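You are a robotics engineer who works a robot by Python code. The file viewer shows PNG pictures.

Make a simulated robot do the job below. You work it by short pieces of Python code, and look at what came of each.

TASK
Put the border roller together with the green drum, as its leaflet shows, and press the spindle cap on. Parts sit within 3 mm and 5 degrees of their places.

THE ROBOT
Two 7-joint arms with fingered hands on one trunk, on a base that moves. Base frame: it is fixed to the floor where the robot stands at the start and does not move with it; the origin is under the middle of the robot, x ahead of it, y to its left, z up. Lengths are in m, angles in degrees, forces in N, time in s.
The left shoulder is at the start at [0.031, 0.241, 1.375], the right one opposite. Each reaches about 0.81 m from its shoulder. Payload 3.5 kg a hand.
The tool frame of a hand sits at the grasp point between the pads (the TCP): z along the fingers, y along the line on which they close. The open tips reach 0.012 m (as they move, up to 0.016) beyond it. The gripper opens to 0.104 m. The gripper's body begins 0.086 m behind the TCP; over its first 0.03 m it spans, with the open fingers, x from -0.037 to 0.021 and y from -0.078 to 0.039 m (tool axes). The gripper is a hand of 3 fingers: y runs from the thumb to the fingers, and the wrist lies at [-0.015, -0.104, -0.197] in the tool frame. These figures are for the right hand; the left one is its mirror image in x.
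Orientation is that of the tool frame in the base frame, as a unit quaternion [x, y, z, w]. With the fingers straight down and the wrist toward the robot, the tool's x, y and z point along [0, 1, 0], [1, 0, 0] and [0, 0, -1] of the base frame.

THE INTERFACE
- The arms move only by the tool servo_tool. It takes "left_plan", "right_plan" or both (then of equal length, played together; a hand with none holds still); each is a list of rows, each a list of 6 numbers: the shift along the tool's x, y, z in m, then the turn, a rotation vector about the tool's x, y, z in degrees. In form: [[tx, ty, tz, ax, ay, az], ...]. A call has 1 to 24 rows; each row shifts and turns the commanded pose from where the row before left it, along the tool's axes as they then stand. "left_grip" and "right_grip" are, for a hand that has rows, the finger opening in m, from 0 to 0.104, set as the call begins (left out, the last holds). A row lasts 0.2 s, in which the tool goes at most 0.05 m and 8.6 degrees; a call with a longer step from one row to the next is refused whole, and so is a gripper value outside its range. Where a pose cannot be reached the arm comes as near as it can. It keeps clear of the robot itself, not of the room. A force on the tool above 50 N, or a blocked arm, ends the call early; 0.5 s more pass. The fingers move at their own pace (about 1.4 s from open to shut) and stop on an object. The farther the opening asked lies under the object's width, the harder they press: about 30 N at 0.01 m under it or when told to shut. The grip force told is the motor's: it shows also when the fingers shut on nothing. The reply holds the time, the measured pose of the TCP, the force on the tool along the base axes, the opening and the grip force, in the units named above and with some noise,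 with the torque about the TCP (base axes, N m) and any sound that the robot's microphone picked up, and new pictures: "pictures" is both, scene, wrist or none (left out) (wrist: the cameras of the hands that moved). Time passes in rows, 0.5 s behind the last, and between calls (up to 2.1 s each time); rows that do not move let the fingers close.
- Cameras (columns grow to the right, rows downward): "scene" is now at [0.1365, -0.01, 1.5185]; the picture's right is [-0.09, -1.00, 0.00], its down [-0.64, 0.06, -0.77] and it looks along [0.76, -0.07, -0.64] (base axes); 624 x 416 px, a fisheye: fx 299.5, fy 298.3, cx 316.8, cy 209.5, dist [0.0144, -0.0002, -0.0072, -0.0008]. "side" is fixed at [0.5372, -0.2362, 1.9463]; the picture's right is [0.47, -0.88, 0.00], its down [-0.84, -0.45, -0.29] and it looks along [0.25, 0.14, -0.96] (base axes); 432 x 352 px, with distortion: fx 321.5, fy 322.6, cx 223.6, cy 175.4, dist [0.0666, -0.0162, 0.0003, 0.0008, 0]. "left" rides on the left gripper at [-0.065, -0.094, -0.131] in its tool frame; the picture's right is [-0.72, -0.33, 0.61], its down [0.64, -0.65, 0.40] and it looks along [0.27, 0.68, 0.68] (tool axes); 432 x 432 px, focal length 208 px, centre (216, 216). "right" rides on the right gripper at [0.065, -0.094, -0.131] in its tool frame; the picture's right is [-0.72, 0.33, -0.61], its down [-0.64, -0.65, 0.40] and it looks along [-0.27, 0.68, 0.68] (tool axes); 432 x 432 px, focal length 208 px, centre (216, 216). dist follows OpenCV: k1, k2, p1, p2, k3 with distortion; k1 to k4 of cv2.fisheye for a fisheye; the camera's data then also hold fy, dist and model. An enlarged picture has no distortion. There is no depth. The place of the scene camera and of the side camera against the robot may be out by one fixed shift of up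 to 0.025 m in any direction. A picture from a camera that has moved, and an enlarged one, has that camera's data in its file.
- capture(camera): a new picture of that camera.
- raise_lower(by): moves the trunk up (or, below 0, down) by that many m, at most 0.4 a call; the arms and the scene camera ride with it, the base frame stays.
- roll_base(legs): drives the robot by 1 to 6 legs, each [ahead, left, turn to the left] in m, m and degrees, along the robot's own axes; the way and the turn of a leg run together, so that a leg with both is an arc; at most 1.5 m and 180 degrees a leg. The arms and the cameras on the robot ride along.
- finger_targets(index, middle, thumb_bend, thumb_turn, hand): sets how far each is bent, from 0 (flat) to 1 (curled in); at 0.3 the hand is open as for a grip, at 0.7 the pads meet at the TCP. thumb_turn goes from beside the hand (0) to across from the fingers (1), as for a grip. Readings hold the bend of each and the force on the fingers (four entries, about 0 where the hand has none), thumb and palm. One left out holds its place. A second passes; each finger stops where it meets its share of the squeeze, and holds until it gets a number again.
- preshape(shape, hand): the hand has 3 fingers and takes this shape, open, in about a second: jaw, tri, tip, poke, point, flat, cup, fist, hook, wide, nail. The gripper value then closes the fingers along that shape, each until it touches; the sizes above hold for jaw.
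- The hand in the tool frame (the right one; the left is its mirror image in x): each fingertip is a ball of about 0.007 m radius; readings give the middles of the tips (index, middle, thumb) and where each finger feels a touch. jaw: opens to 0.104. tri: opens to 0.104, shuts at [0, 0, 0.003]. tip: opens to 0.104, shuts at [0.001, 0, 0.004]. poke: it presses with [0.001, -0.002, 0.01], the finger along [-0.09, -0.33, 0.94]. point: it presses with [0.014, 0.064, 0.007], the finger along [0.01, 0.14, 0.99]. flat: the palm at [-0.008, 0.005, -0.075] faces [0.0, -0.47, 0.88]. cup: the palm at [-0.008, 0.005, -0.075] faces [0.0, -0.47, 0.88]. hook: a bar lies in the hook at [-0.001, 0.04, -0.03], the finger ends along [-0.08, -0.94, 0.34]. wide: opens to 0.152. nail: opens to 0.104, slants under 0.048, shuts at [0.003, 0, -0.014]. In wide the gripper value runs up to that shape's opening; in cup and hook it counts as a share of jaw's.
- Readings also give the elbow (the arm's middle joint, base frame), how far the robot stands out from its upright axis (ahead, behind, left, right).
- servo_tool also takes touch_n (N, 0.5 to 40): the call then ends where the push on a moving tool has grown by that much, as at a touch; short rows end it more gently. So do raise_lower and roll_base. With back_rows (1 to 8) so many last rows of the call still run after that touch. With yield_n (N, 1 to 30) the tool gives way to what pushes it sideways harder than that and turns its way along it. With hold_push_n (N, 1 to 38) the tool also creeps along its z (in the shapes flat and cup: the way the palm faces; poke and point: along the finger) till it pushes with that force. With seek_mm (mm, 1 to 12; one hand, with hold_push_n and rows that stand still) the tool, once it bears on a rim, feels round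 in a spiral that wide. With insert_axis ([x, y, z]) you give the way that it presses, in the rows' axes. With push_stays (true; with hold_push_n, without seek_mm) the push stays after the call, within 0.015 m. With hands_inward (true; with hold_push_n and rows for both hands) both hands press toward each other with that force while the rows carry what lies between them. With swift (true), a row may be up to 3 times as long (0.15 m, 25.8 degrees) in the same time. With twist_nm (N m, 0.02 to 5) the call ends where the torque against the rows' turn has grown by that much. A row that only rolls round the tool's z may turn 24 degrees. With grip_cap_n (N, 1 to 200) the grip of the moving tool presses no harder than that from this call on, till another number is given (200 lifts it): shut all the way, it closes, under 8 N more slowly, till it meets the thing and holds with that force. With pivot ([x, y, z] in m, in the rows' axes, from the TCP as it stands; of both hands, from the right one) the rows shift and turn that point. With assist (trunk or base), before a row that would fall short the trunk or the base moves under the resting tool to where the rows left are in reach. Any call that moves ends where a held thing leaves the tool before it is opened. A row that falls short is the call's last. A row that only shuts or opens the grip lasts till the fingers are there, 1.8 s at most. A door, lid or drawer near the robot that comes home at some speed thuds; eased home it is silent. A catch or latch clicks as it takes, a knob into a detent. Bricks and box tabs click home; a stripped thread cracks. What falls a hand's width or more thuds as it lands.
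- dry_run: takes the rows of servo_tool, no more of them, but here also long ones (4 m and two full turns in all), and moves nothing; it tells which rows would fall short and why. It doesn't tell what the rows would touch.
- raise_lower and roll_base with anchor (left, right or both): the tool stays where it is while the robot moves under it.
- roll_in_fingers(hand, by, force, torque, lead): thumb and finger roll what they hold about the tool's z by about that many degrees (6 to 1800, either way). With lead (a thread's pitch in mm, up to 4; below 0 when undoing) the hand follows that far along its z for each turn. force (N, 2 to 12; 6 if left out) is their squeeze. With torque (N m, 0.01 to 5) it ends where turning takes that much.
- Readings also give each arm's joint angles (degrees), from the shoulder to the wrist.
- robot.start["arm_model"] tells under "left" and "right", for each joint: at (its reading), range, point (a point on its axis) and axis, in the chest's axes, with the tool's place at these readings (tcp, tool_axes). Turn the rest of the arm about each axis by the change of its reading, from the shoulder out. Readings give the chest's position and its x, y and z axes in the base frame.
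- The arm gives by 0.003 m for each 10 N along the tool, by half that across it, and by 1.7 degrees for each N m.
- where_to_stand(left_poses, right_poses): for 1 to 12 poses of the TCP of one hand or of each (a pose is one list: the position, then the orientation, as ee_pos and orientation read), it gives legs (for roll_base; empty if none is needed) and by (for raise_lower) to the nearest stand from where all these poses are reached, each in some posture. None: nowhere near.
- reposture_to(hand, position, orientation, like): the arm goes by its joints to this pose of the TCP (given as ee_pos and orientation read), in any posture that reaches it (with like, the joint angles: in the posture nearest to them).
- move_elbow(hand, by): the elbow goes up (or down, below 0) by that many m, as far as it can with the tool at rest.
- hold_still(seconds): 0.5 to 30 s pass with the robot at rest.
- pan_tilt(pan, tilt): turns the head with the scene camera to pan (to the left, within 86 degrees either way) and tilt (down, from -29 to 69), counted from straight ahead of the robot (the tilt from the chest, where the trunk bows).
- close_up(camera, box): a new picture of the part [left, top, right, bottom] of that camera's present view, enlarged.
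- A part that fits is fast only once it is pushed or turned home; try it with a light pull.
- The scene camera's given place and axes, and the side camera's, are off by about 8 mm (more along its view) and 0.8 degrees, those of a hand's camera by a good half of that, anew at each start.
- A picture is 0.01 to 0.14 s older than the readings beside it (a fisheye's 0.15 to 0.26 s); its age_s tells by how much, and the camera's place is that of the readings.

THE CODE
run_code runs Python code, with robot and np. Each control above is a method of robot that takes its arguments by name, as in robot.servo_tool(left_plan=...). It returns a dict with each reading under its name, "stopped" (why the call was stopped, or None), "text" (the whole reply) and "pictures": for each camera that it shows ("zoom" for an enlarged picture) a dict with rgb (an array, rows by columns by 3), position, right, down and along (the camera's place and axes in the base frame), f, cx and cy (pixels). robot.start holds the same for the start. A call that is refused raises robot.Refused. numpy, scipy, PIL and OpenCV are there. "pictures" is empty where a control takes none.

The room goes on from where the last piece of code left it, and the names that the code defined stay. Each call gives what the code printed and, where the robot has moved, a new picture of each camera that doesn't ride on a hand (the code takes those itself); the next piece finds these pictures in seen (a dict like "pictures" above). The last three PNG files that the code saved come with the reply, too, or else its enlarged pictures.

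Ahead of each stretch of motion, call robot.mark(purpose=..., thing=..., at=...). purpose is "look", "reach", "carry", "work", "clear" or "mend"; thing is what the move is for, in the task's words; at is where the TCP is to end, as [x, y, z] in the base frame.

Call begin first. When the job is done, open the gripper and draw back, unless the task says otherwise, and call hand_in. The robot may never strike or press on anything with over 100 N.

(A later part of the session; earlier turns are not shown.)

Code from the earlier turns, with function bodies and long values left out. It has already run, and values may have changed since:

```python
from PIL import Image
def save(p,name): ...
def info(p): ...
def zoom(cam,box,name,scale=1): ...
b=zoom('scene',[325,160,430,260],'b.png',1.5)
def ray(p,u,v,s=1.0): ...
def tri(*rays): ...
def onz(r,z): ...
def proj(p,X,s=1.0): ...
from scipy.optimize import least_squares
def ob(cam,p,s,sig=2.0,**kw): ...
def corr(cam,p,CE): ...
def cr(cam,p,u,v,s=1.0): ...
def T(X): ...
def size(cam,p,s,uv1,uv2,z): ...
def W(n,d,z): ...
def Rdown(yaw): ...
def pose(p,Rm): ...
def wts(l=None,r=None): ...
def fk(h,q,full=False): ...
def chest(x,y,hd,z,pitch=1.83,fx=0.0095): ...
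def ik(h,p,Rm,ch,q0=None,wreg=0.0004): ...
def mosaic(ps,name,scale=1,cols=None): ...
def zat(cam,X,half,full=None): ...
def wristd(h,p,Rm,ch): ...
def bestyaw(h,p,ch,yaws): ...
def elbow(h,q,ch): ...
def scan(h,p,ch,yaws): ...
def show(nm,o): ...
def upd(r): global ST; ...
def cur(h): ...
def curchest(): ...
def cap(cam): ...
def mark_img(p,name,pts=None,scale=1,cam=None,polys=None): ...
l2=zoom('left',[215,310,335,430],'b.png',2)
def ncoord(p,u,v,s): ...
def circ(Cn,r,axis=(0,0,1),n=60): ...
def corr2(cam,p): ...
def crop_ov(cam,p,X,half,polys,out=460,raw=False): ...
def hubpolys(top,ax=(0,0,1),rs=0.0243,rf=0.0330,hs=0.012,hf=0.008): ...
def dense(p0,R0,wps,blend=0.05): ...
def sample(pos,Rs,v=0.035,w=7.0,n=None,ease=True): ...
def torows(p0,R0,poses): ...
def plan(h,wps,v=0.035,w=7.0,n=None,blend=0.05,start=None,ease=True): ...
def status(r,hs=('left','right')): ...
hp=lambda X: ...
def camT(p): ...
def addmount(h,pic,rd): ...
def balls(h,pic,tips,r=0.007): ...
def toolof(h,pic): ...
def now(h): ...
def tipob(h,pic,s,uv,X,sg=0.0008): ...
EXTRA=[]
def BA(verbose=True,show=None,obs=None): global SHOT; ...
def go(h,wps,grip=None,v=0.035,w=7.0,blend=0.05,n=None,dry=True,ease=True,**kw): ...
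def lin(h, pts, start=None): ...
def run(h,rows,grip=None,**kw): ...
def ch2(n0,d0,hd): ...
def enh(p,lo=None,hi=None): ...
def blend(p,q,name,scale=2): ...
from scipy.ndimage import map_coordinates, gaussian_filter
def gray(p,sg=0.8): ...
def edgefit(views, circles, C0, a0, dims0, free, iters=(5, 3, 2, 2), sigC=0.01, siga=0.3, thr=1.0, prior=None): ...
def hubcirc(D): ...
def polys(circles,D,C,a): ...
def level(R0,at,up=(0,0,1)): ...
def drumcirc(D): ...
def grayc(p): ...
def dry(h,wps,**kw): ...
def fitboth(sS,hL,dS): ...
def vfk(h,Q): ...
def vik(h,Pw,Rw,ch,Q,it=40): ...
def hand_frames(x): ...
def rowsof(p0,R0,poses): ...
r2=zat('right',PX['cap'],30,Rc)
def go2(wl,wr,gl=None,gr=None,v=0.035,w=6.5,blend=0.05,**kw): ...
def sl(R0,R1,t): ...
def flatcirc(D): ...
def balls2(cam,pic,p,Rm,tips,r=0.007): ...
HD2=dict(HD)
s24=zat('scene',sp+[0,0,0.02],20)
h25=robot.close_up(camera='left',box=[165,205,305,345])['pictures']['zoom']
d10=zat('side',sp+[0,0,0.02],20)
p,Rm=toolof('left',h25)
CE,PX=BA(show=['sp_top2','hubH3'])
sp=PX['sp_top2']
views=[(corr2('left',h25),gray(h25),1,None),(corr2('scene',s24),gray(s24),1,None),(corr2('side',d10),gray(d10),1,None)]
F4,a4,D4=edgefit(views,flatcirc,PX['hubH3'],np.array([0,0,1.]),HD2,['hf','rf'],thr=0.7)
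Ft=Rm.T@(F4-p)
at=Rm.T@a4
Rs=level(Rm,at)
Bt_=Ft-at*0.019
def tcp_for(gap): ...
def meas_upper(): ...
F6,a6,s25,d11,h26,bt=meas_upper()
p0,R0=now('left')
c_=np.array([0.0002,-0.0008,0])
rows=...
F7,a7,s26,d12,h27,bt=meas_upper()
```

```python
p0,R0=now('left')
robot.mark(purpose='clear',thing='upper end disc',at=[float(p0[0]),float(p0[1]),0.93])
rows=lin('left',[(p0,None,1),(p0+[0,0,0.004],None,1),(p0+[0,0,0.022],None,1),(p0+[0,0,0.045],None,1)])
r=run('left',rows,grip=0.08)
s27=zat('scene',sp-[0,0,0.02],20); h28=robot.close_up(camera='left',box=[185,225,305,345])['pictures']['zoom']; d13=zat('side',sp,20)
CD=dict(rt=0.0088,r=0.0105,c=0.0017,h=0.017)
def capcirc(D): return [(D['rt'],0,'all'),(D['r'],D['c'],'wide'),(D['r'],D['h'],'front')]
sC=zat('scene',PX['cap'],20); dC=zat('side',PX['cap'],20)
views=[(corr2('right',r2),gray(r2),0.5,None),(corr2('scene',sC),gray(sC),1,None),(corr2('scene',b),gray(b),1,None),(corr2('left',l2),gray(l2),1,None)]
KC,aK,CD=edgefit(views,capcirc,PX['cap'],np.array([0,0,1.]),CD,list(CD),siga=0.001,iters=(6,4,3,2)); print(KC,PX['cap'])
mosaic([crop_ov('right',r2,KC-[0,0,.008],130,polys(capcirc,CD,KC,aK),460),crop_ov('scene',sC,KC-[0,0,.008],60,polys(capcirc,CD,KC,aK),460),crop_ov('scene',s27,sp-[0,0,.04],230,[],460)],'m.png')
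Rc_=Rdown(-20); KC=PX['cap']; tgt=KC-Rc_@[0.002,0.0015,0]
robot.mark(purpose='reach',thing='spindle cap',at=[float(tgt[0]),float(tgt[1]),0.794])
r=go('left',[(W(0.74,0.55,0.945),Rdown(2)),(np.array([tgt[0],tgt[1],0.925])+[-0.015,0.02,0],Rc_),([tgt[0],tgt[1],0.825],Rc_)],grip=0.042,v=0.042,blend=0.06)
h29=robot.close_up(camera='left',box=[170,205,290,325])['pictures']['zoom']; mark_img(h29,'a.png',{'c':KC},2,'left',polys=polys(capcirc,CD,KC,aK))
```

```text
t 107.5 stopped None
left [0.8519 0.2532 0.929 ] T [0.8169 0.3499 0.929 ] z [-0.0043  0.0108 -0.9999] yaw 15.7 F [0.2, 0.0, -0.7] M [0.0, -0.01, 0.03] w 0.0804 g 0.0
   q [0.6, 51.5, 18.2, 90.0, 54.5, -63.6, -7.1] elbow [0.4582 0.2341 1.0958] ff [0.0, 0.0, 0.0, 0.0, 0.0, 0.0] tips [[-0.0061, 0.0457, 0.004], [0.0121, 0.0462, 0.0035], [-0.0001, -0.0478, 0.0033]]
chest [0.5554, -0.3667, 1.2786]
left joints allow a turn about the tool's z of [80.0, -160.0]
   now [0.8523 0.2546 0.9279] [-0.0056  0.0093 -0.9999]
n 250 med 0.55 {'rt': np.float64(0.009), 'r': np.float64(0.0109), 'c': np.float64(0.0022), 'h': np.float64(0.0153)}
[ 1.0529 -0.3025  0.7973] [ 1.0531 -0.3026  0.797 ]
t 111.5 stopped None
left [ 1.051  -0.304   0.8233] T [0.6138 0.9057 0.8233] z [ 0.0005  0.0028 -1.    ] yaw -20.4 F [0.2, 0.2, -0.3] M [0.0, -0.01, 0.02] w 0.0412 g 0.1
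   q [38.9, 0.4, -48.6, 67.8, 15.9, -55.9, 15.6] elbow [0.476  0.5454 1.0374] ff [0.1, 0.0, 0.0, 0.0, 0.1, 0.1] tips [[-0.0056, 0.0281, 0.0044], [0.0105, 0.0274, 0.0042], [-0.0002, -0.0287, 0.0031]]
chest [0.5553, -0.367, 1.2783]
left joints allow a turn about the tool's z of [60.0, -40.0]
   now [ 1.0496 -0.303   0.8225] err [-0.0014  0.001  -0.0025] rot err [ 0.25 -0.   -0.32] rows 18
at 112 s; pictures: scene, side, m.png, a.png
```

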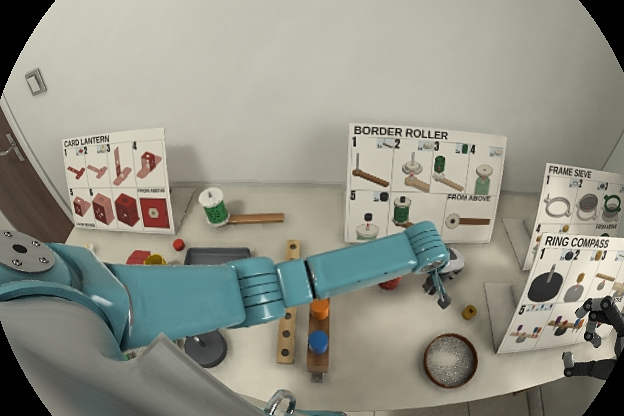

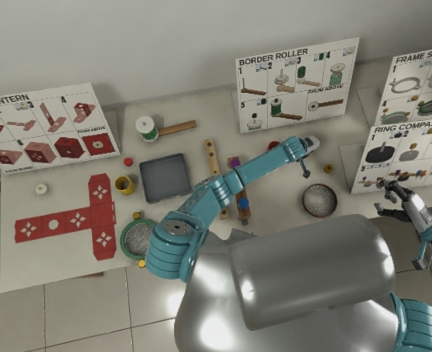

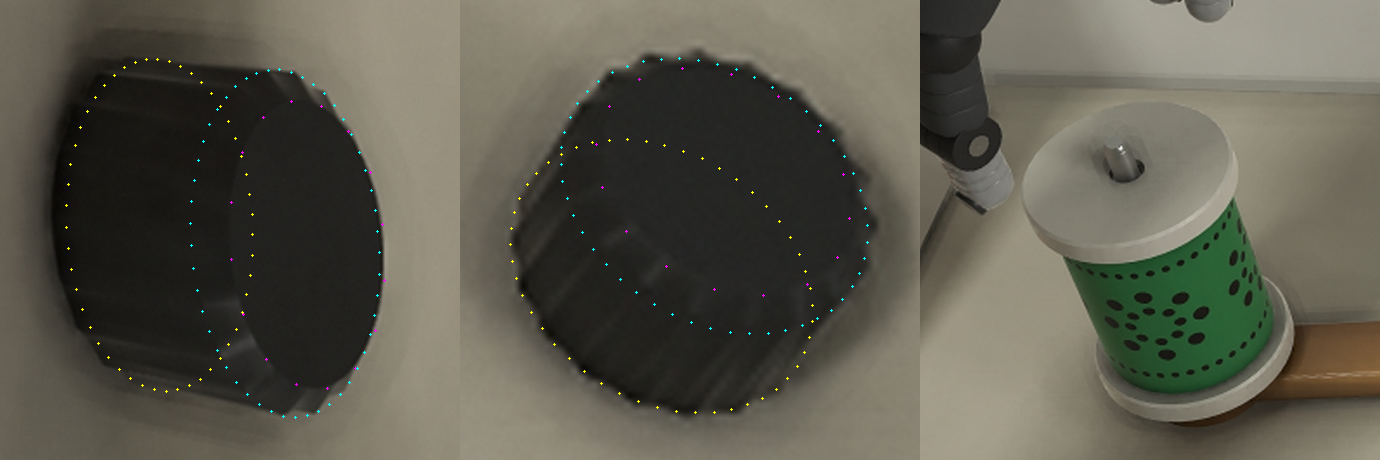

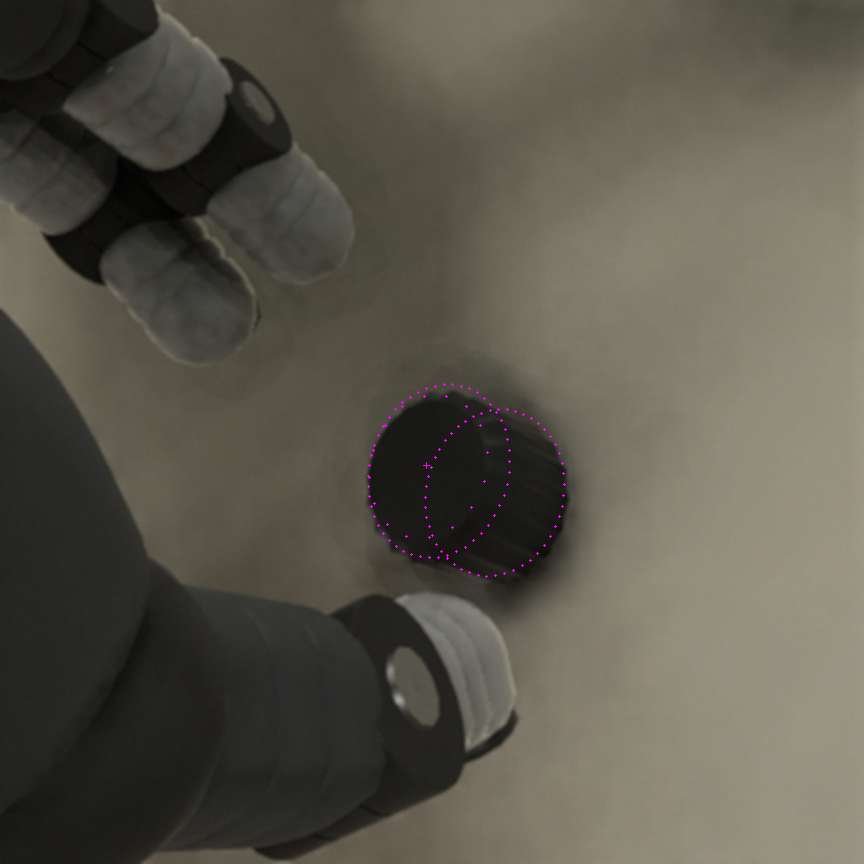

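```python
K2,_,_=edgefit([(corr2('left',h29),gray(h29),1,None)],capcirc,KC,np.array([0,0,1.]),CD,[],siga=0.001,sigC=0.002,iters=(7,4,3,2))
cL=corr2('left',h29)['position']; K2=onz((cL,K2-cL),0.797); print(K2)
tgt=(KC+K2)/2-Rc_@[0.002,0.0015,0]
rows=lin('left',[([tgt[0],tgt[1],0.802],Rc_,5),([tgt[0],tgt[1],0.7935],None,4)])
r=run('left',rows,grip=0.034,touch_n=3)
h30=robot.close_up(camera='left',box=[160,200,260,300])['pictures']['zoom']; mark_img(h30,'a.png',{'c':KC},2,'left',polys=polys(capcirc,CD,KC,aK))
```

```text
n 63 med 0.63 {'rt': np.float64(0.009), 'r': np.float64(0.0109), 'c': np.float64(0.0022), 'h': np.float64(0.0153)}
[ 1.0527 -0.3019  0.797 ]
t 113.7 stopped None
left [ 1.0514 -0.3042  0.7956] T [0.614  0.9061 0.7956] z [ 0.0033  0.0023 -1.    ] yaw -19.8 F [0.2, -0.1, 0.3] M [-0.01, 0.0, 0.02] w 0.0337 g 0.0
   q [38.4, -1.4, -48.9, 60.9, 14.8, -49.9, 15.4] elbow [0.4701 0.5511 1.0361] ff [0.1, 0.0, 0.1, 0.1, 0.1, 0.1] tips [[-0.0058, 0.0242, 0.0042], [0.0113, 0.0242, 0.0032], [0.0005, -0.0249, 0.0029]]
chest [0.5552, -0.3671, 1.2783]
left joints allow a turn about the tool's z of [50.0, -40.0]
   now [ 1.0509 -0.3043  0.7947] [ 0.0024  0.0015 -1.    ]
at 114 s; pictures: scene, side, a.png
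```

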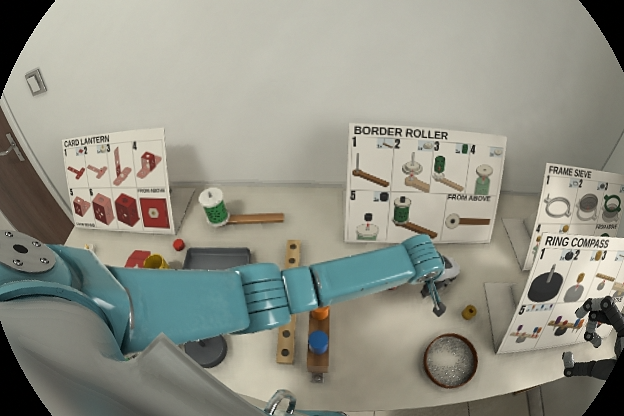

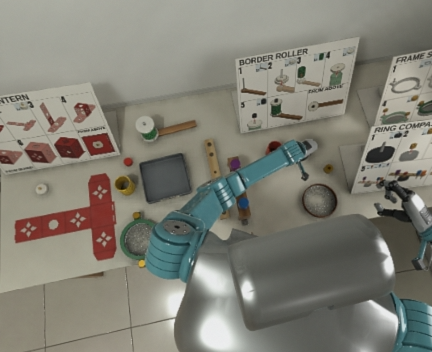

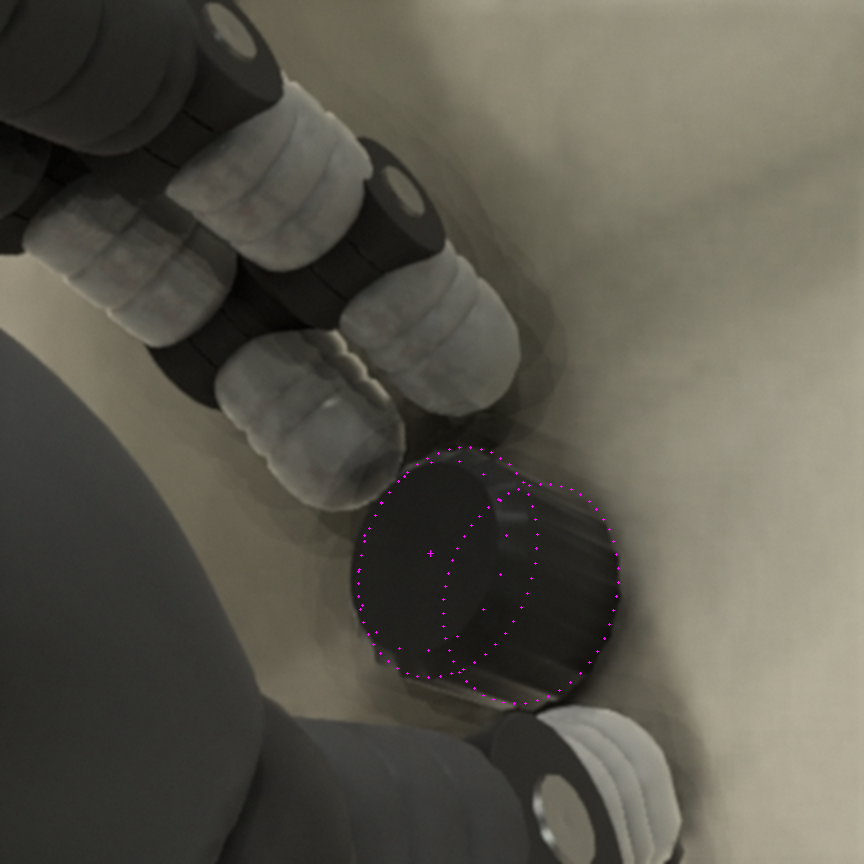

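```python
r=run('left',[[0,0,0.002,0,0,0]]+[[0]*6]*4,grip=0.005,grip_cap_n=9)
h31=robot.close_up(camera='left',box=[160,200,260,300])['pictures']['zoom']
assert r['left_gripper_force']>5 and r['left_width']>0.008
robot.mark(purpose='carry',thing='spindle cap onto the spindle',at=[float(sp[0]),float(sp[1]),0.905])
r=run('left',[[0,0,-z,0,0,0] for z in [0.002,0.005,0.008,0.010]])
h32=robot.close_up(camera='left',box=[160,200,260,300])['pictures']['zoom']
mosaic([h31,h32],'m.png',1.6)
```

```text
t 114.8 stopped None
left [ 1.0514 -0.3056  0.7938] T [0.6131 0.9072 0.7938] z [ 0.0033  0.0023 -1.    ] yaw -19.8 F [0.5, -0.1, 0.3] M [0.0, -0.01, 0.05] w 0.0161 g 9.1
   q [38.4, -1.5, -48.9, 60.4, 14.7, -49.5, 15.3] elbow [0.4701 0.5511 1.0361] ff [4.2, 3.2, 0.0, 0.0, 6.8, 0.1] tips [[-0.0067, 0.013, 0.0041], [0.0107, 0.0162, 0.0027], [0.0001, -0.0145, 0.0029]]
chest [0.5552, -0.3671, 1.2783]
left_mean force [-0.25, 0.07, 0.29]
left_touch [[-0.003, 0.0087, 0.003], [0.0085, 0.0114, 0.0029], [0.002, -0.009, 0.0019]]
right_mean force [-0.2, 0.08, -0.16]
left joints allow a turn about the tool's z of [50.0, -40.0]
   now [ 1.0513 -0.304   0.7931] [ 0.0015  0.0011 -1.    ]
t 116.0 stopped None
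left [ 1.0511 -0.306   0.818 ] T [0.6126 0.9073 0.818 ] z [ 0.0033  0.0023 -1.    ] yaw -19.8 F [-0.1, 0.8, 0.5] M [0.0, 0.02, 0.0] w 0.016 g 9.5
   q [38.6, -0.3, -48.3, 66.4, 14.9, -54.7, 15.9] elbow [0.4782 0.547  1.0383] ff [4.4, 3.5, 0.1, 0.0, 7.0, 0.0] tips [[-0.0067, 0.013, 0.0041], [0.0107, 0.0162, 0.0027], [0.0001, -0.0145, 0.0029]]
chest [0.5552, -0.3671, 1.2783]
left_touch [[-0.003, 0.0088, 0.0039], [0.0085, 0.0107, 0.0033], [0.0016, -0.0089, 0.0029]]
left joints allow a turn about the tool's z of [50.0, -40.0]
   now [ 1.0521 -0.305   0.8174] [ 0.0028  0.0023 -1.    ]
at 116 s; pictures: scene, side, m.png
```

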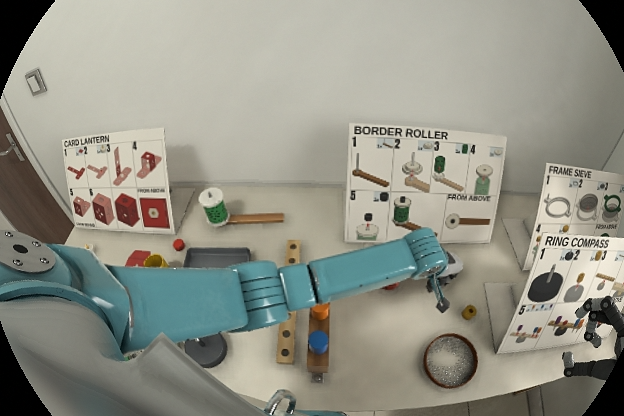

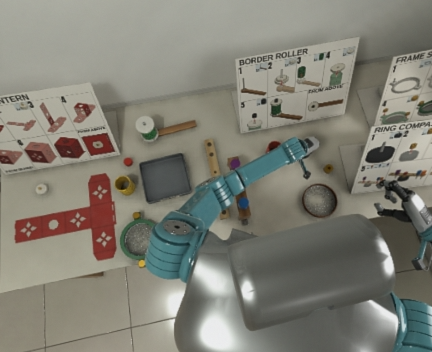

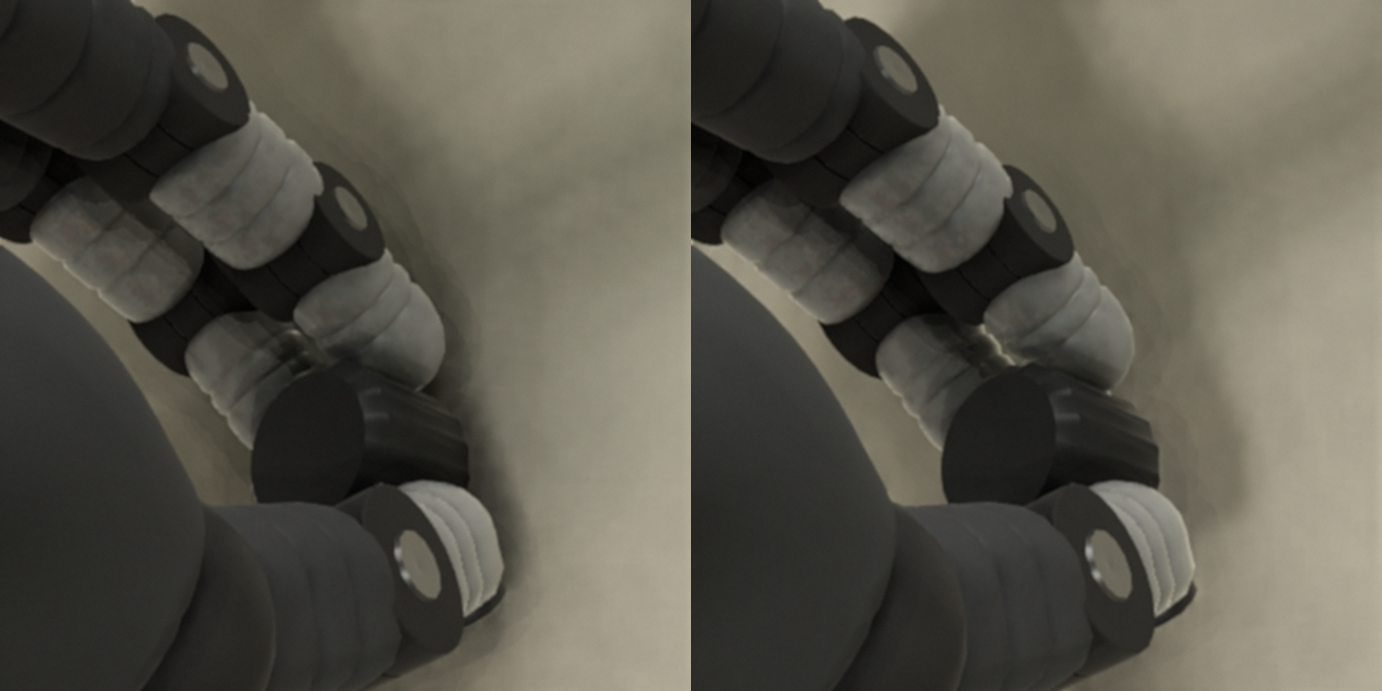

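```python
s28=zat('scene',sp,20); d14=zat('side',sp,20)
views=[(corr2('scene',s28),gray(s28),1,None),(corr2('side',d14),gray(d14),1,None)]
FU,aU,_=edgefit(views,flatcirc,F7,np.array([0,0,1.]),D4,[],thr=0.7); print('upper hub',FU,aU)
def tipcirc(D): return [(0.0027,0,'all'),(0.004,0.0013,'wide')]
mosaic([crop_ov('scene',s28,sp,40,[circ(sp,0.0027,n=12),circ(sp-[0,0,.0013],0.004,n=20),circ(FU,0.0054,n=20)],600),crop_ov('side',d14,sp,30,[circ(sp,0.0027,n=12),circ(sp-[0,0,.0013],0.004,n=20),circ(FU,0.0054,n=20)],600)],'m.png')
Kt=np.array([0.003,0.0015,-0.004]); Rs=Rdown(15)
tg=np.array([FU[0],FU[1],0.932])-Rs@[0.003,0.0015,0]; p0,R0=now('left')
r=go('left',[(p0+[-0.005,0.01,0.10],Rc_),(W(0.72,0.60,0.95),Rdown(-2)),(tg+[-0.005,-0.012,0.012],Rs),(tg,Rs)],v=0.04,blend=0.05)
s29=zat('scene',sp+[0,0,0.015],20); d15=zat('side',sp+[0,0,0.015],20); h33=robot.close_up(camera='left',box=[180,225,280,325])['pictures']['zoom']
mosaic([crop_ov('scene',s29,sp+[0,0,0.015],120,[],690),crop_ov('side',d15,sp+[0,0,0.015],80,[],690)],'a.png'); mark_img(h33,'b.png',{'s':sp},2,'left')
```

```text
n 533 med 0.25 {'rs': np.float64(0.0243), 'c': np.float64(0.0021), 'cr': np.float64(0.002), 'rh': np.float64(0.0054), 'rf': np.float64(0.033), 'cf': np.float64(0.001), 'hs': np.float64(0.0098), 'hf': np.float64(0.0091)}
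upper hub [0.8522 0.2546 0.8868] [ 0.0003 -0.002   1.    ]
t 120.2 stopped None
left [0.8522 0.2514 0.9312] T [0.816  0.3515 0.9312] z [-0.0037 -0.0047 -1.    ] yaw 14.7 F [0.1, 0.6, 0.1] M [-0.01, -0.02, 0.05] w 0.0161 g 8.9
   q [-4.9, 63.9, 9.7, 89.4, 65.2, -52.5, -0.9] elbow [0.4655 0.2034 1.1456] ff [4.4, 3.9, 0.0, 0.0, 6.9, 0.0] tips [[-0.0064, 0.0123, 0.0044], [0.0107, 0.0162, 0.0027], [0.0002, -0.0137, 0.0019]]
chest [0.5555, -0.367, 1.2779]
left_touch [[-0.003, 0.0091, 0.0036], [0.0097, 0.011, 0.003], [0.0025, -0.0088, 0.0031]]
left joints allow a turn about the tool's z of [80.0, -160.0]
   now [0.8528 0.2526 0.9299] err [ 0.0013  0.0012 -0.0021] rot err [-0.54  0.26 -0.25] rows 19
at 120 s; pictures: scene, side, m.png, a.png, b.png
```

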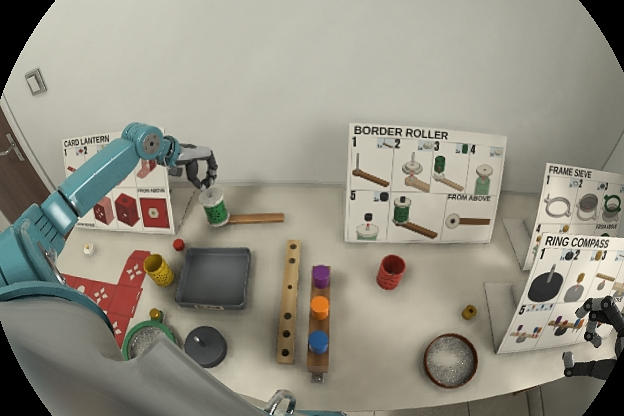

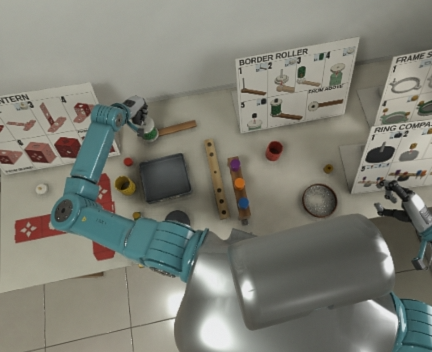

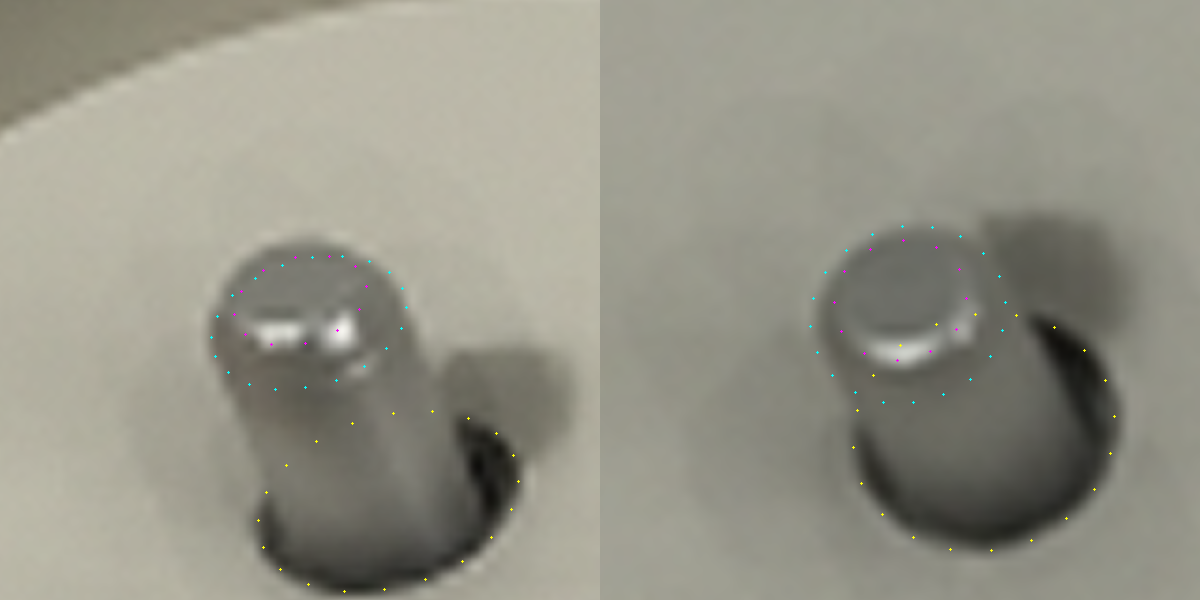

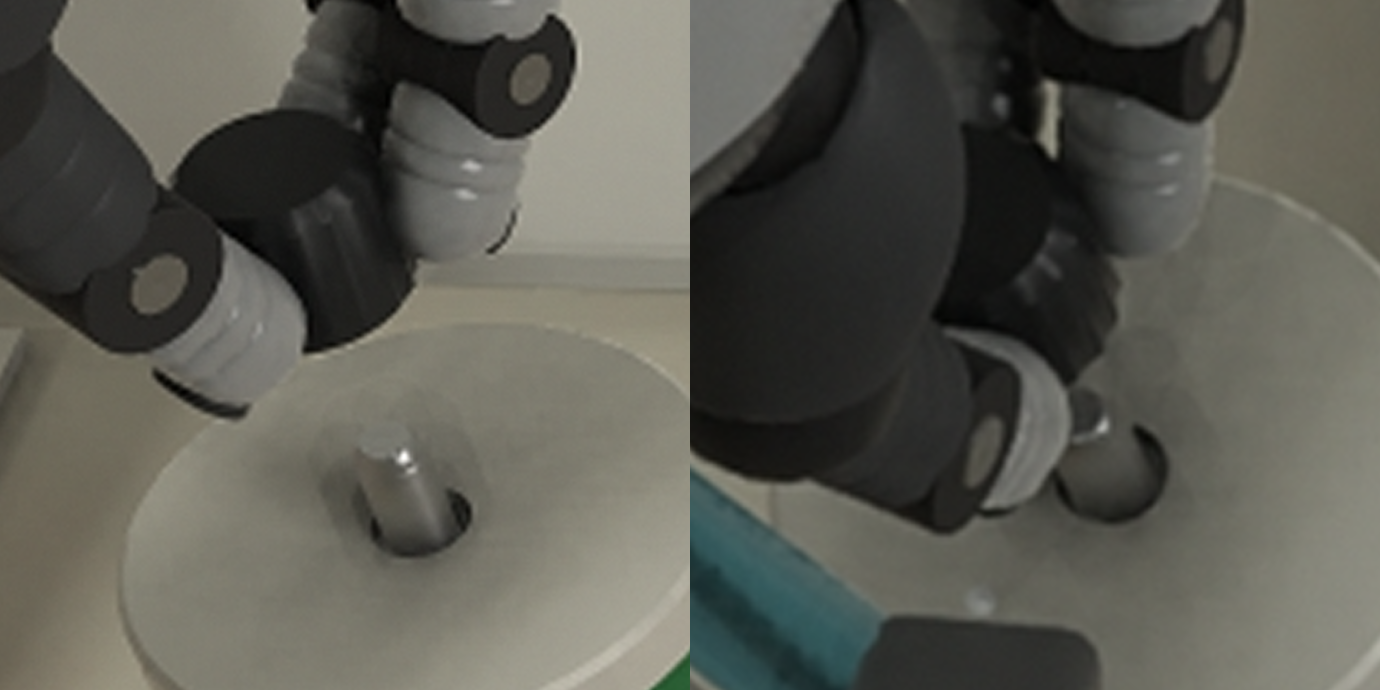

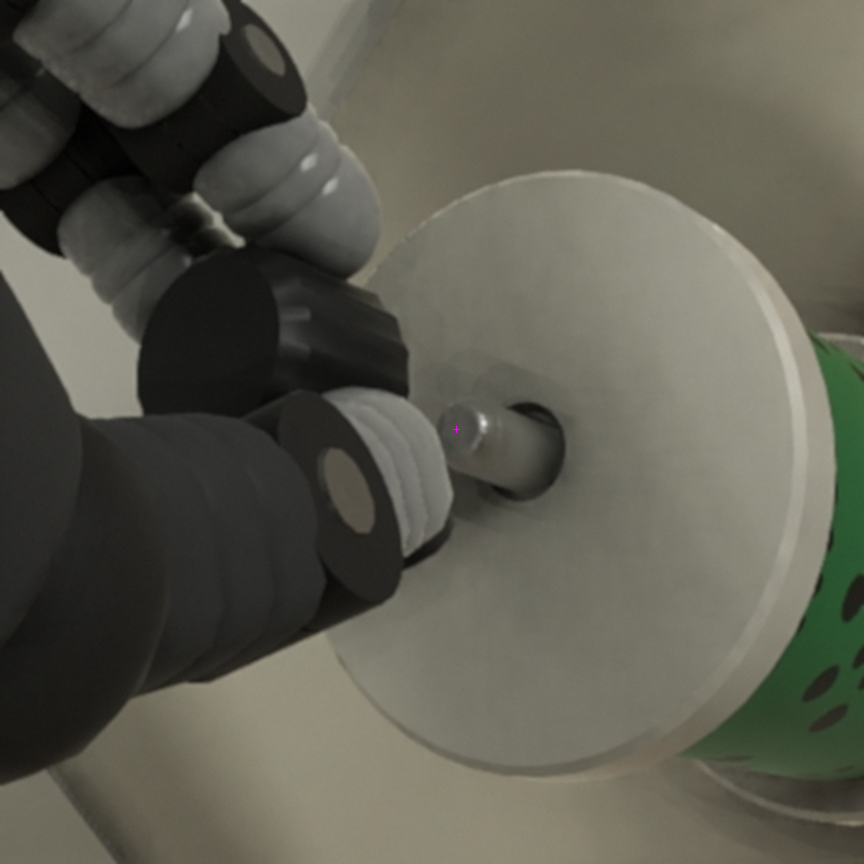

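```python
def lgray(p): return 40*np.log(gaussian_filter(np.asarray(p['rgb']).astype(float).mean(2),1.0)+10)
def refcam(cam,pic,F=None):
    q=corr(cam,pic,CE); F=FU if F is None else F
    Fv,_,_=edgefit([(q,gray(pic),1,None)],flatcirc,F,np.array([0,0,1.]),D4,[],thr=0.7,siga=0.002,sigC=0.0007,iters=(7,4,2,2))
    dd=Fv-F; v=F-q['position']; v/=np.linalg.norm(v); dd=dd-v*(dd@v)
    q=dict(q); q['position']=q['position']-dd; print(cam,'shift',dd); return q
h34=robot.close_up(camera='left',box=[180,225,280,325])['pictures']['zoom']
qs=[refcam('left',h34),refcam('scene',s29),refcam('side',d15)]
p,Rm=toolof('left',h34)
CD['h']=0.016
views=[(qs[0],lgray(h34),1,None),(qs[1],lgray(s29),1,None),(qs[2],lgray(d15),1,None)]
KT,aT,CDn=edgefit(views,capcirc,p+Rm@Kt,np.array([0,0,1.]),CD,['h'],thr=0.8,siga=0.05,sigC=0.002,iters=(9,6,4,2))
print(KT,aT,'tool',Rm.T@(KT-p),Rm.T@aT)
tips=[onz(ray(qs[0],463,428,2),0.899)]
print('tip by left',tips,'hub',FU,'cap bottom',KT-aT*CDn['h'])
mosaic([crop_ov(None,dict(q,rgb=np.clip(np.asarray(pic['rgb']).astype(float)*1.8,0,255)),KT-[0,0,0.012],hf_,polys(capcirc,CDn,KT,aT)+[circ([FU[0],FU[1],0.899],0.0026,n=12)],460) for q,pic,hf_ in zip(qs,[h34,s29,d15],[110,80,50])],'m.png')
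```

```text
n 240 med 0.24 {'rs': np.float64(0.0243), 'c': np.float64(0.0021), 'cr': np.float64(0.002), 'rh': np.float64(0.0054), 'rf': np.float64(0.033), 'cf': np.float64(0.001), 'hs': np.float64(0.0098), 'hf': np.float64(0.0091)}
left shift [-0.0002 -0.0002 -0.0002]
n 284 med 0.24 {'rs': np.float64(0.0243), 'c': np.float64(0.0021), 'cr': np.float64(0.002), 'rh': np.float64(0.0054), 'rf': np.float64(0.033), 'cf': np.float64(0.001), 'hs': np.float64(0.0098), 'hf': np.float64(0.0091)}
scene shift [ 0.0001 -0.0002 -0.0001]
n 233 med 0.25 {'rs': np.float64(0.0243), 'c': np.float64(0.0021), 'cr': np.float64(0.002), 'rh': np.float64(0.0054), 'rf': np.float64(0.033), 'cf': np.float64(0.001), 'hs': np.float64(0.0098), 'hf': np.float64(0.0091)}
side shift [ 0.0001 -0.0001 -0.    ]
n 145 med 0.69 {'rt': np.float64(0.009), 'r': np.float64(0.0109), 'c': np.float64(0.0022), 'h': np.float64(0.0159)}
[0.8521 0.2535 0.9397] [ 0.0462 -0.1894  0.9808] tool [ 0.001  -0.0006 -0.0098] [-0.2027 -0.0103 -0.9792]
tip by left [array([0.8521, 0.2545, 0.899 ])] hub [0.8522 0.2546 0.8868] cap bottom [0.8513 0.2565 0.9241]
at 120 s; pictures: m.png
```

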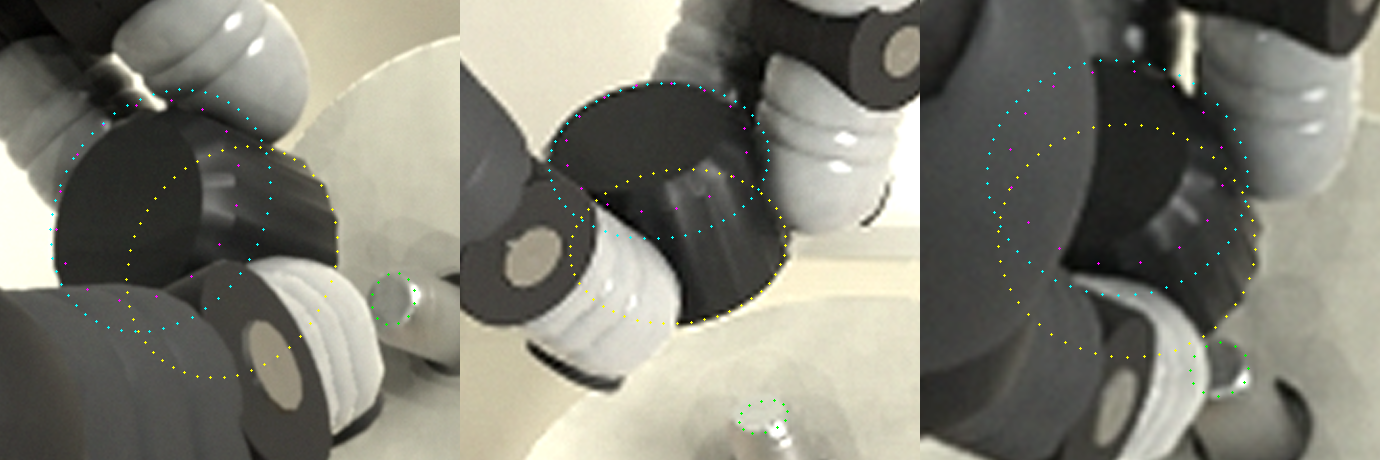

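```python
def bright(pic,g=0.5):
    im=np.asarray(pic['rgb']).astype(float)/255; im=gaussian_filter(im,(0.6,0.6,0)); return np.clip((im-0.05)/0.35,0,1)**0.8*255
X0=np.array([0.8525,0.2555,0.926])
CR=[]
for q,pic,hf_,nm in zip(qs,[h34,s29,d15],[100,65,42],['a.png','b.png','c.png']):
    im=crop_ov(None,dict(q,rgb=bright(pic)),X0,hf_,[],900); Image.fromarray(im['rgb']).save(nm)
    CR.append((proj(q,X0)[0],900/(2*hf_)))
```

```text
at 120 s; pictures: a.png, b.png, c.png
```

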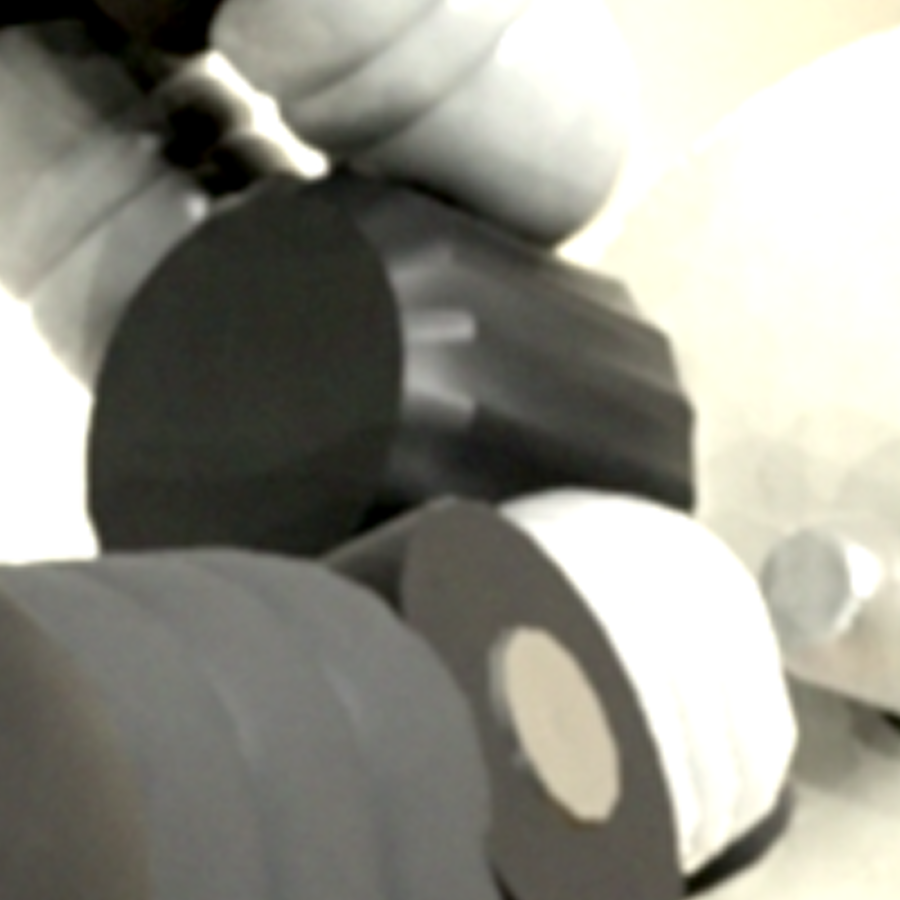

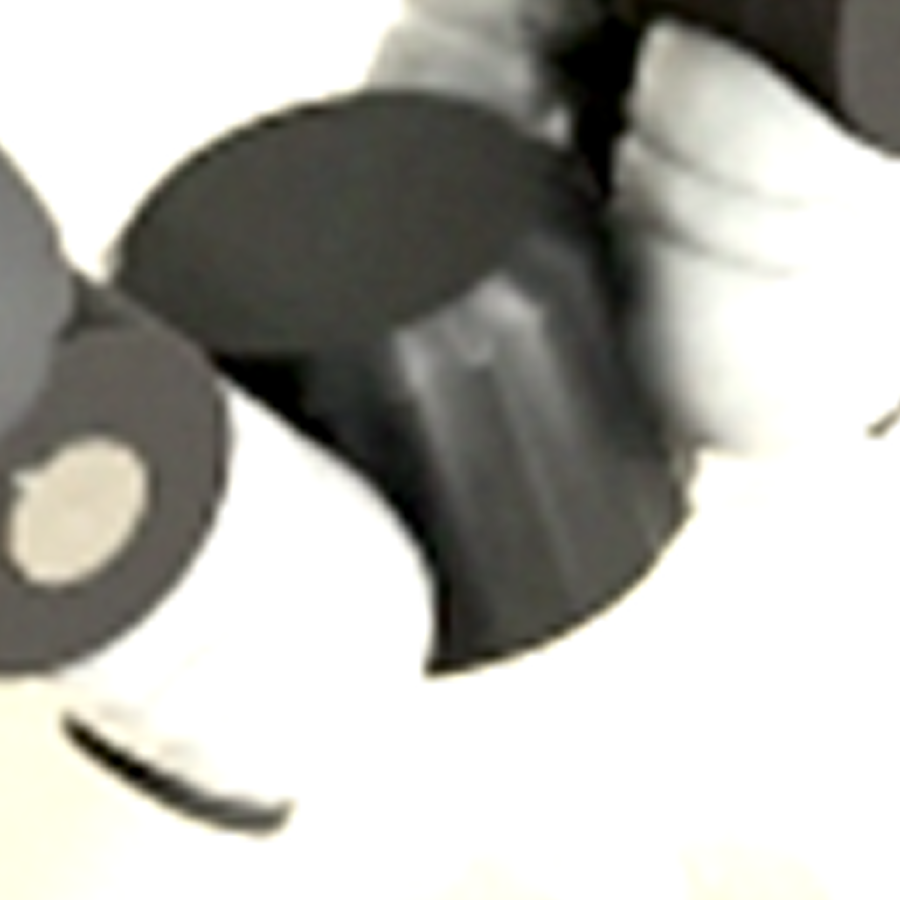

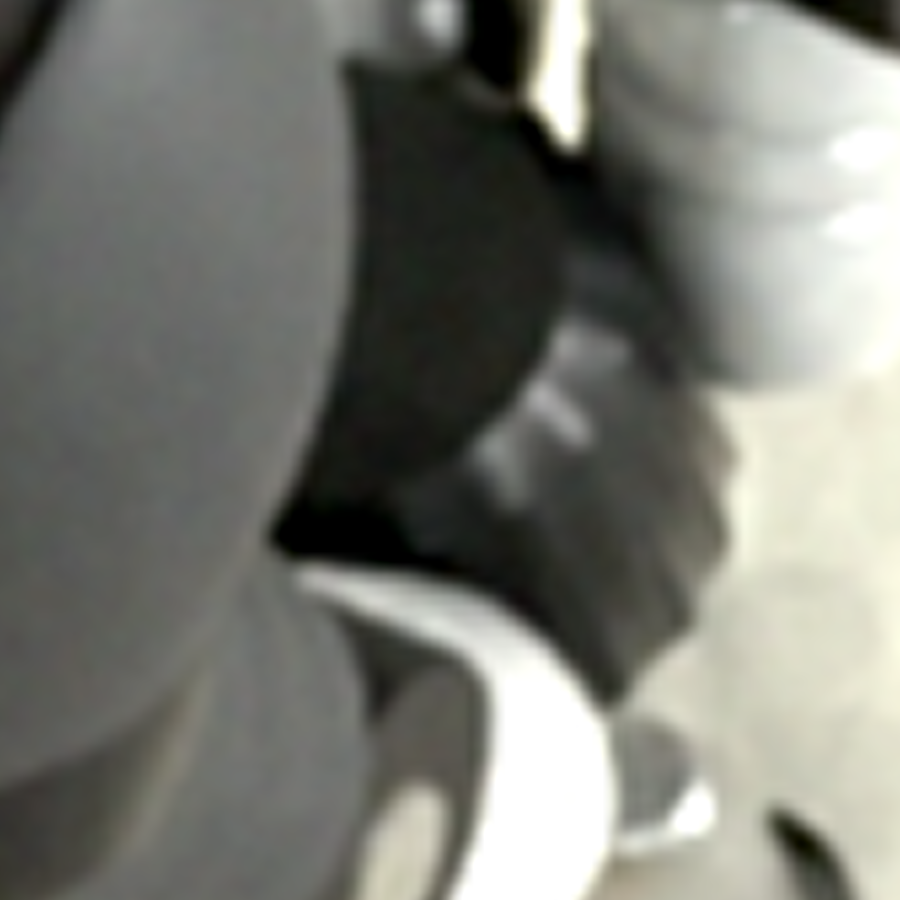

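```python
PT=[(0,0,[(88,470),(95,390),(125,310),(170,252),(225,212),(290,193),(352,215),(385,265),(402,340),(398,420),(383,480),(350,535),(100,545)]),
(0,2,[(622,282),(668,335),(693,412),(695,500)]),
(1,0,[(130,230),(180,170),(260,120),(380,91),(470,105),(532,150),(535,205),(495,270),(400,325),(320,350),(230,352)]),
(1,2,[(432,676),(520,655),(600,615),(660,560),(692,510)]),
(2,0,[(560,250),(552,330),(522,395),(470,450),(400,482),(530,165),(460,108)]),
(2,2,[(735,455),(729,545),(692,625),(620,705)])]
def capfit(PT,qs,CR,C0,h0=0.0165,siga=0.1):
    t=np.linspace(0,2*np.pi,720,endpoint=False)
    def un(x):
        a=np.array([x[3],x[4],1.]);a/=np.linalg.norm(a); D=dict(CD);D['h']=x[5];D['rt']=x[6]; return x[:3],a,D
    def res(x):
        C,a,D=un(x); r=[]
        for vi,ci,pts in PT:
            r_,dp,_=capcirc(D)[ci]; uv=proj(qs[vi],circ(C-a*dp,r_,a,90)); c0,s=CR[vi]; uv=(uv-c0)*s+450
            d0=uv; d1=np.roll(uv,-1,0)
            for pt in pts:
                pt=np.array(pt,float); e_=d1-d0; tt=np.clip(((pt-d0)*e_).sum(1)/(e_**2).sum(1),0,1); dist=np.linalg.norm(d0+tt[:,None]*e_-pt,axis=1); j=dist.argmin()
                r.append(np.sign(e_[j,0]*(pt-d0[j])[1]-e_[j,1]*(pt-d0[j])[0])*dist[j]/5)
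        return np.array(r+[x[3]/siga,x[4]/siga,(x[5]-h0)/0.0007,(x[6]-0.009)/0.0003])
    sol=least_squares(res,list(C0)+[0,0,h0,0.009],x_scale=[.001]*3+[.03]*2+[.001]*2,loss='soft_l1')
    print('rms',np.sqrt((sol.fun**2).mean()),'sd',np.sqrt(np.diag(np.linalg.inv(sol.jac.T@sol.jac))))
    return un(sol.x)
KT,aT,CDn=capfit(PT,qs,CR,[0.853,0.256,0.935])
print(KT,aT,CDn,'tool',Rm.T@(KT-p),Rm.T@aT,'bottom-tip',KT-aT*CDn['h']-[FU[0],FU[1],0.899])
mosaic([crop_ov(None,dict(q,rgb=bright(pic)),X0,hf_,polys(capcirc,CDn,KT,aT),460) for q,pic,hf_ in zip(qs,[h34,s29,d15],[100,65,42])],'m.png')
```

```text
rms 0.9407499866488848 sd [0.0001 0.0003 0.0003 0.0143 0.0183 0.0002 0.0002]
[0.8517 0.2566 0.9391] [0.0223 0.0344 0.9992] {'rt': np.float64(0.008745731338161453), 'r': np.float64(0.010875505090441507), 'c': np.float64(0.0021775117152867908), 'h': np.float64(0.01671929664949185)} tool [ 0.0041 -0.0001 -0.0092] [ 0.0197  0.0234 -0.9995] bottom-tip [-0.0009  0.0014  0.0234]
at 120 s; pictures: m.png
```

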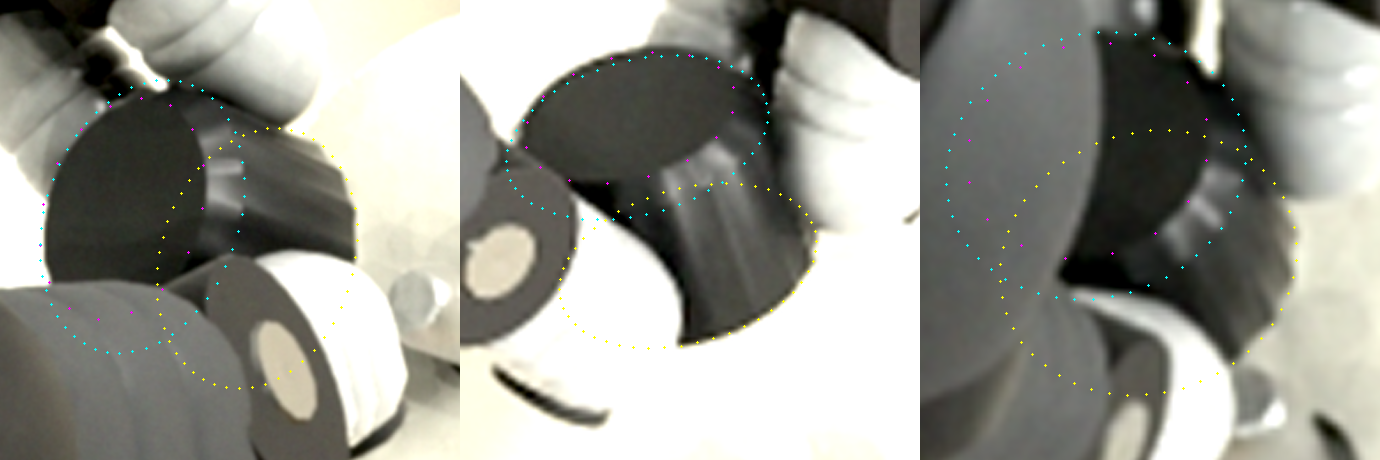

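```python
p0,R0=now('left'); at=np.array([0.015,0.018,-1]); at/=np.linalg.norm(at); Rs=level(R0,at)
botw=np.array([FU[0]-0.0003,FU[1]+0.0016,0.9218]); Bt_=R0.T@(botw-p0); Kt=Bt_+at*0.0167; print(Bt_,Kt)
def tcp_for(gap): return np.array([FU[0],FU[1],0.899+gap])-Rs@Bt_
r=go('left',[(tcp_for(0.005),Rs)],v=0.006)
def capviews(X0):
    sS=zat('scene',sp,20); dS=zat('side',sp,20); hL=robot.close_up(camera='left',box=[180,215,280,315])['pictures']['zoom']
    qs=[refcam('left',hL),refcam('scene',sS),refcam('side',dS)]; CR=[]
    for q,pic,hf_,nm in zip(qs,[hL,sS,dS],[100,65,42],['a.png','b.png','c.png']):
        im=crop_ov(None,dict(q,rgb=bright(pic)),X0,hf_,[circ([FU[0],FU[1],0.899+g_],0.0109,n=40) for g_ in [GAP]]+[circ([FU[0],FU[1],0.899+GAP+0.0167],0.0088,n=40)],900); Image.fromarray(im['rgb']).save(nm)
        CR.append((proj(q,X0)[0],900/(2*hf_)))
    return qs,CR,[hL,sS,dS]
GAP=0.005; X1=np.array([FU[0],FU[1],0.909])
qs,CR,pics=capviews(X1)
```

```text
[0.0038 0.0001 0.0081] [ 0.0041  0.0004 -0.0086]
t 121.5 stopped None
left [0.8515 0.2495 0.9113] T [0.8143 0.3525 0.9113] z [ 0.0115  0.0214 -0.9997] yaw 14.5 F [0.7, 0.2, 0.1] M [0.02, 0.04, -0.01] w 0.015 g 8.5
   q [-6.1, 61.7, 8.9, 89.7, 61.6, -49.2, -0.6] elbow [0.4601 0.2041 1.1351] ff [3.7, 4.7, 0.0, 0.0, 7.5, 0.0] tips [[-0.0064, 0.0123, 0.0044], [0.011, 0.0152, 0.004], [0.0002, -0.0137, 0.0019]]
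chest [0.5553, -0.367, 1.278]
left_touch [[-0.0035, 0.0094, 0.0038], [0.0089, 0.0115, 0.0033], [0.0018, -0.0086, 0.0024]]
left joints allow a turn about the tool's z of [80.0, -170.0]
   now [0.8515 0.251  0.9107] err [-0.0015  0.0003 -0.0013] rot err [ 0.12  0.06 -0.17] rows 5
n 228 med 0.2 {'rs': np.float64(0.0243), 'c': np.float64(0.0021), 'cr': np.float64(0.002), 'rh': np.float64(0.0054), 'rf': np.float64(0.033), 'cf': np.float64(0.001), 'hs': np.float64(0.0098), 'hf': np.float64(0.0091)}
left shift [-0.0009 -0.0003 -0.0007]
n 270 med 0.23 {'rs': np.float64(0.0243), 'c': np.float64(0.0021), 'cr': np.float64(0.002), 'rh': np.float64(0.0054), 'rf': np.float64(0.033), 'cf': np.float64(0.001), 'hs': np.float64(0.0098), 'hf': np.float64(0.0091)}
scene shift [-0.0001  0.0001  0.0001]
n 229 med 0.27 {'rs': np.float64(0.0243), 'c': np.float64(0.0021), 'cr': np.float64(0.002), 'rh': np.float64(0.0054), 'rf': np.float64(0.033), 'cf': np.float64(0.001), 'hs': np.float64(0.0098), 'hf': np.float64(0.0091)}
side shift [ 0.0002 -0.0001 -0.    ]
at 122 s; pictures: scene, side, a.png, b.png, c.png
```

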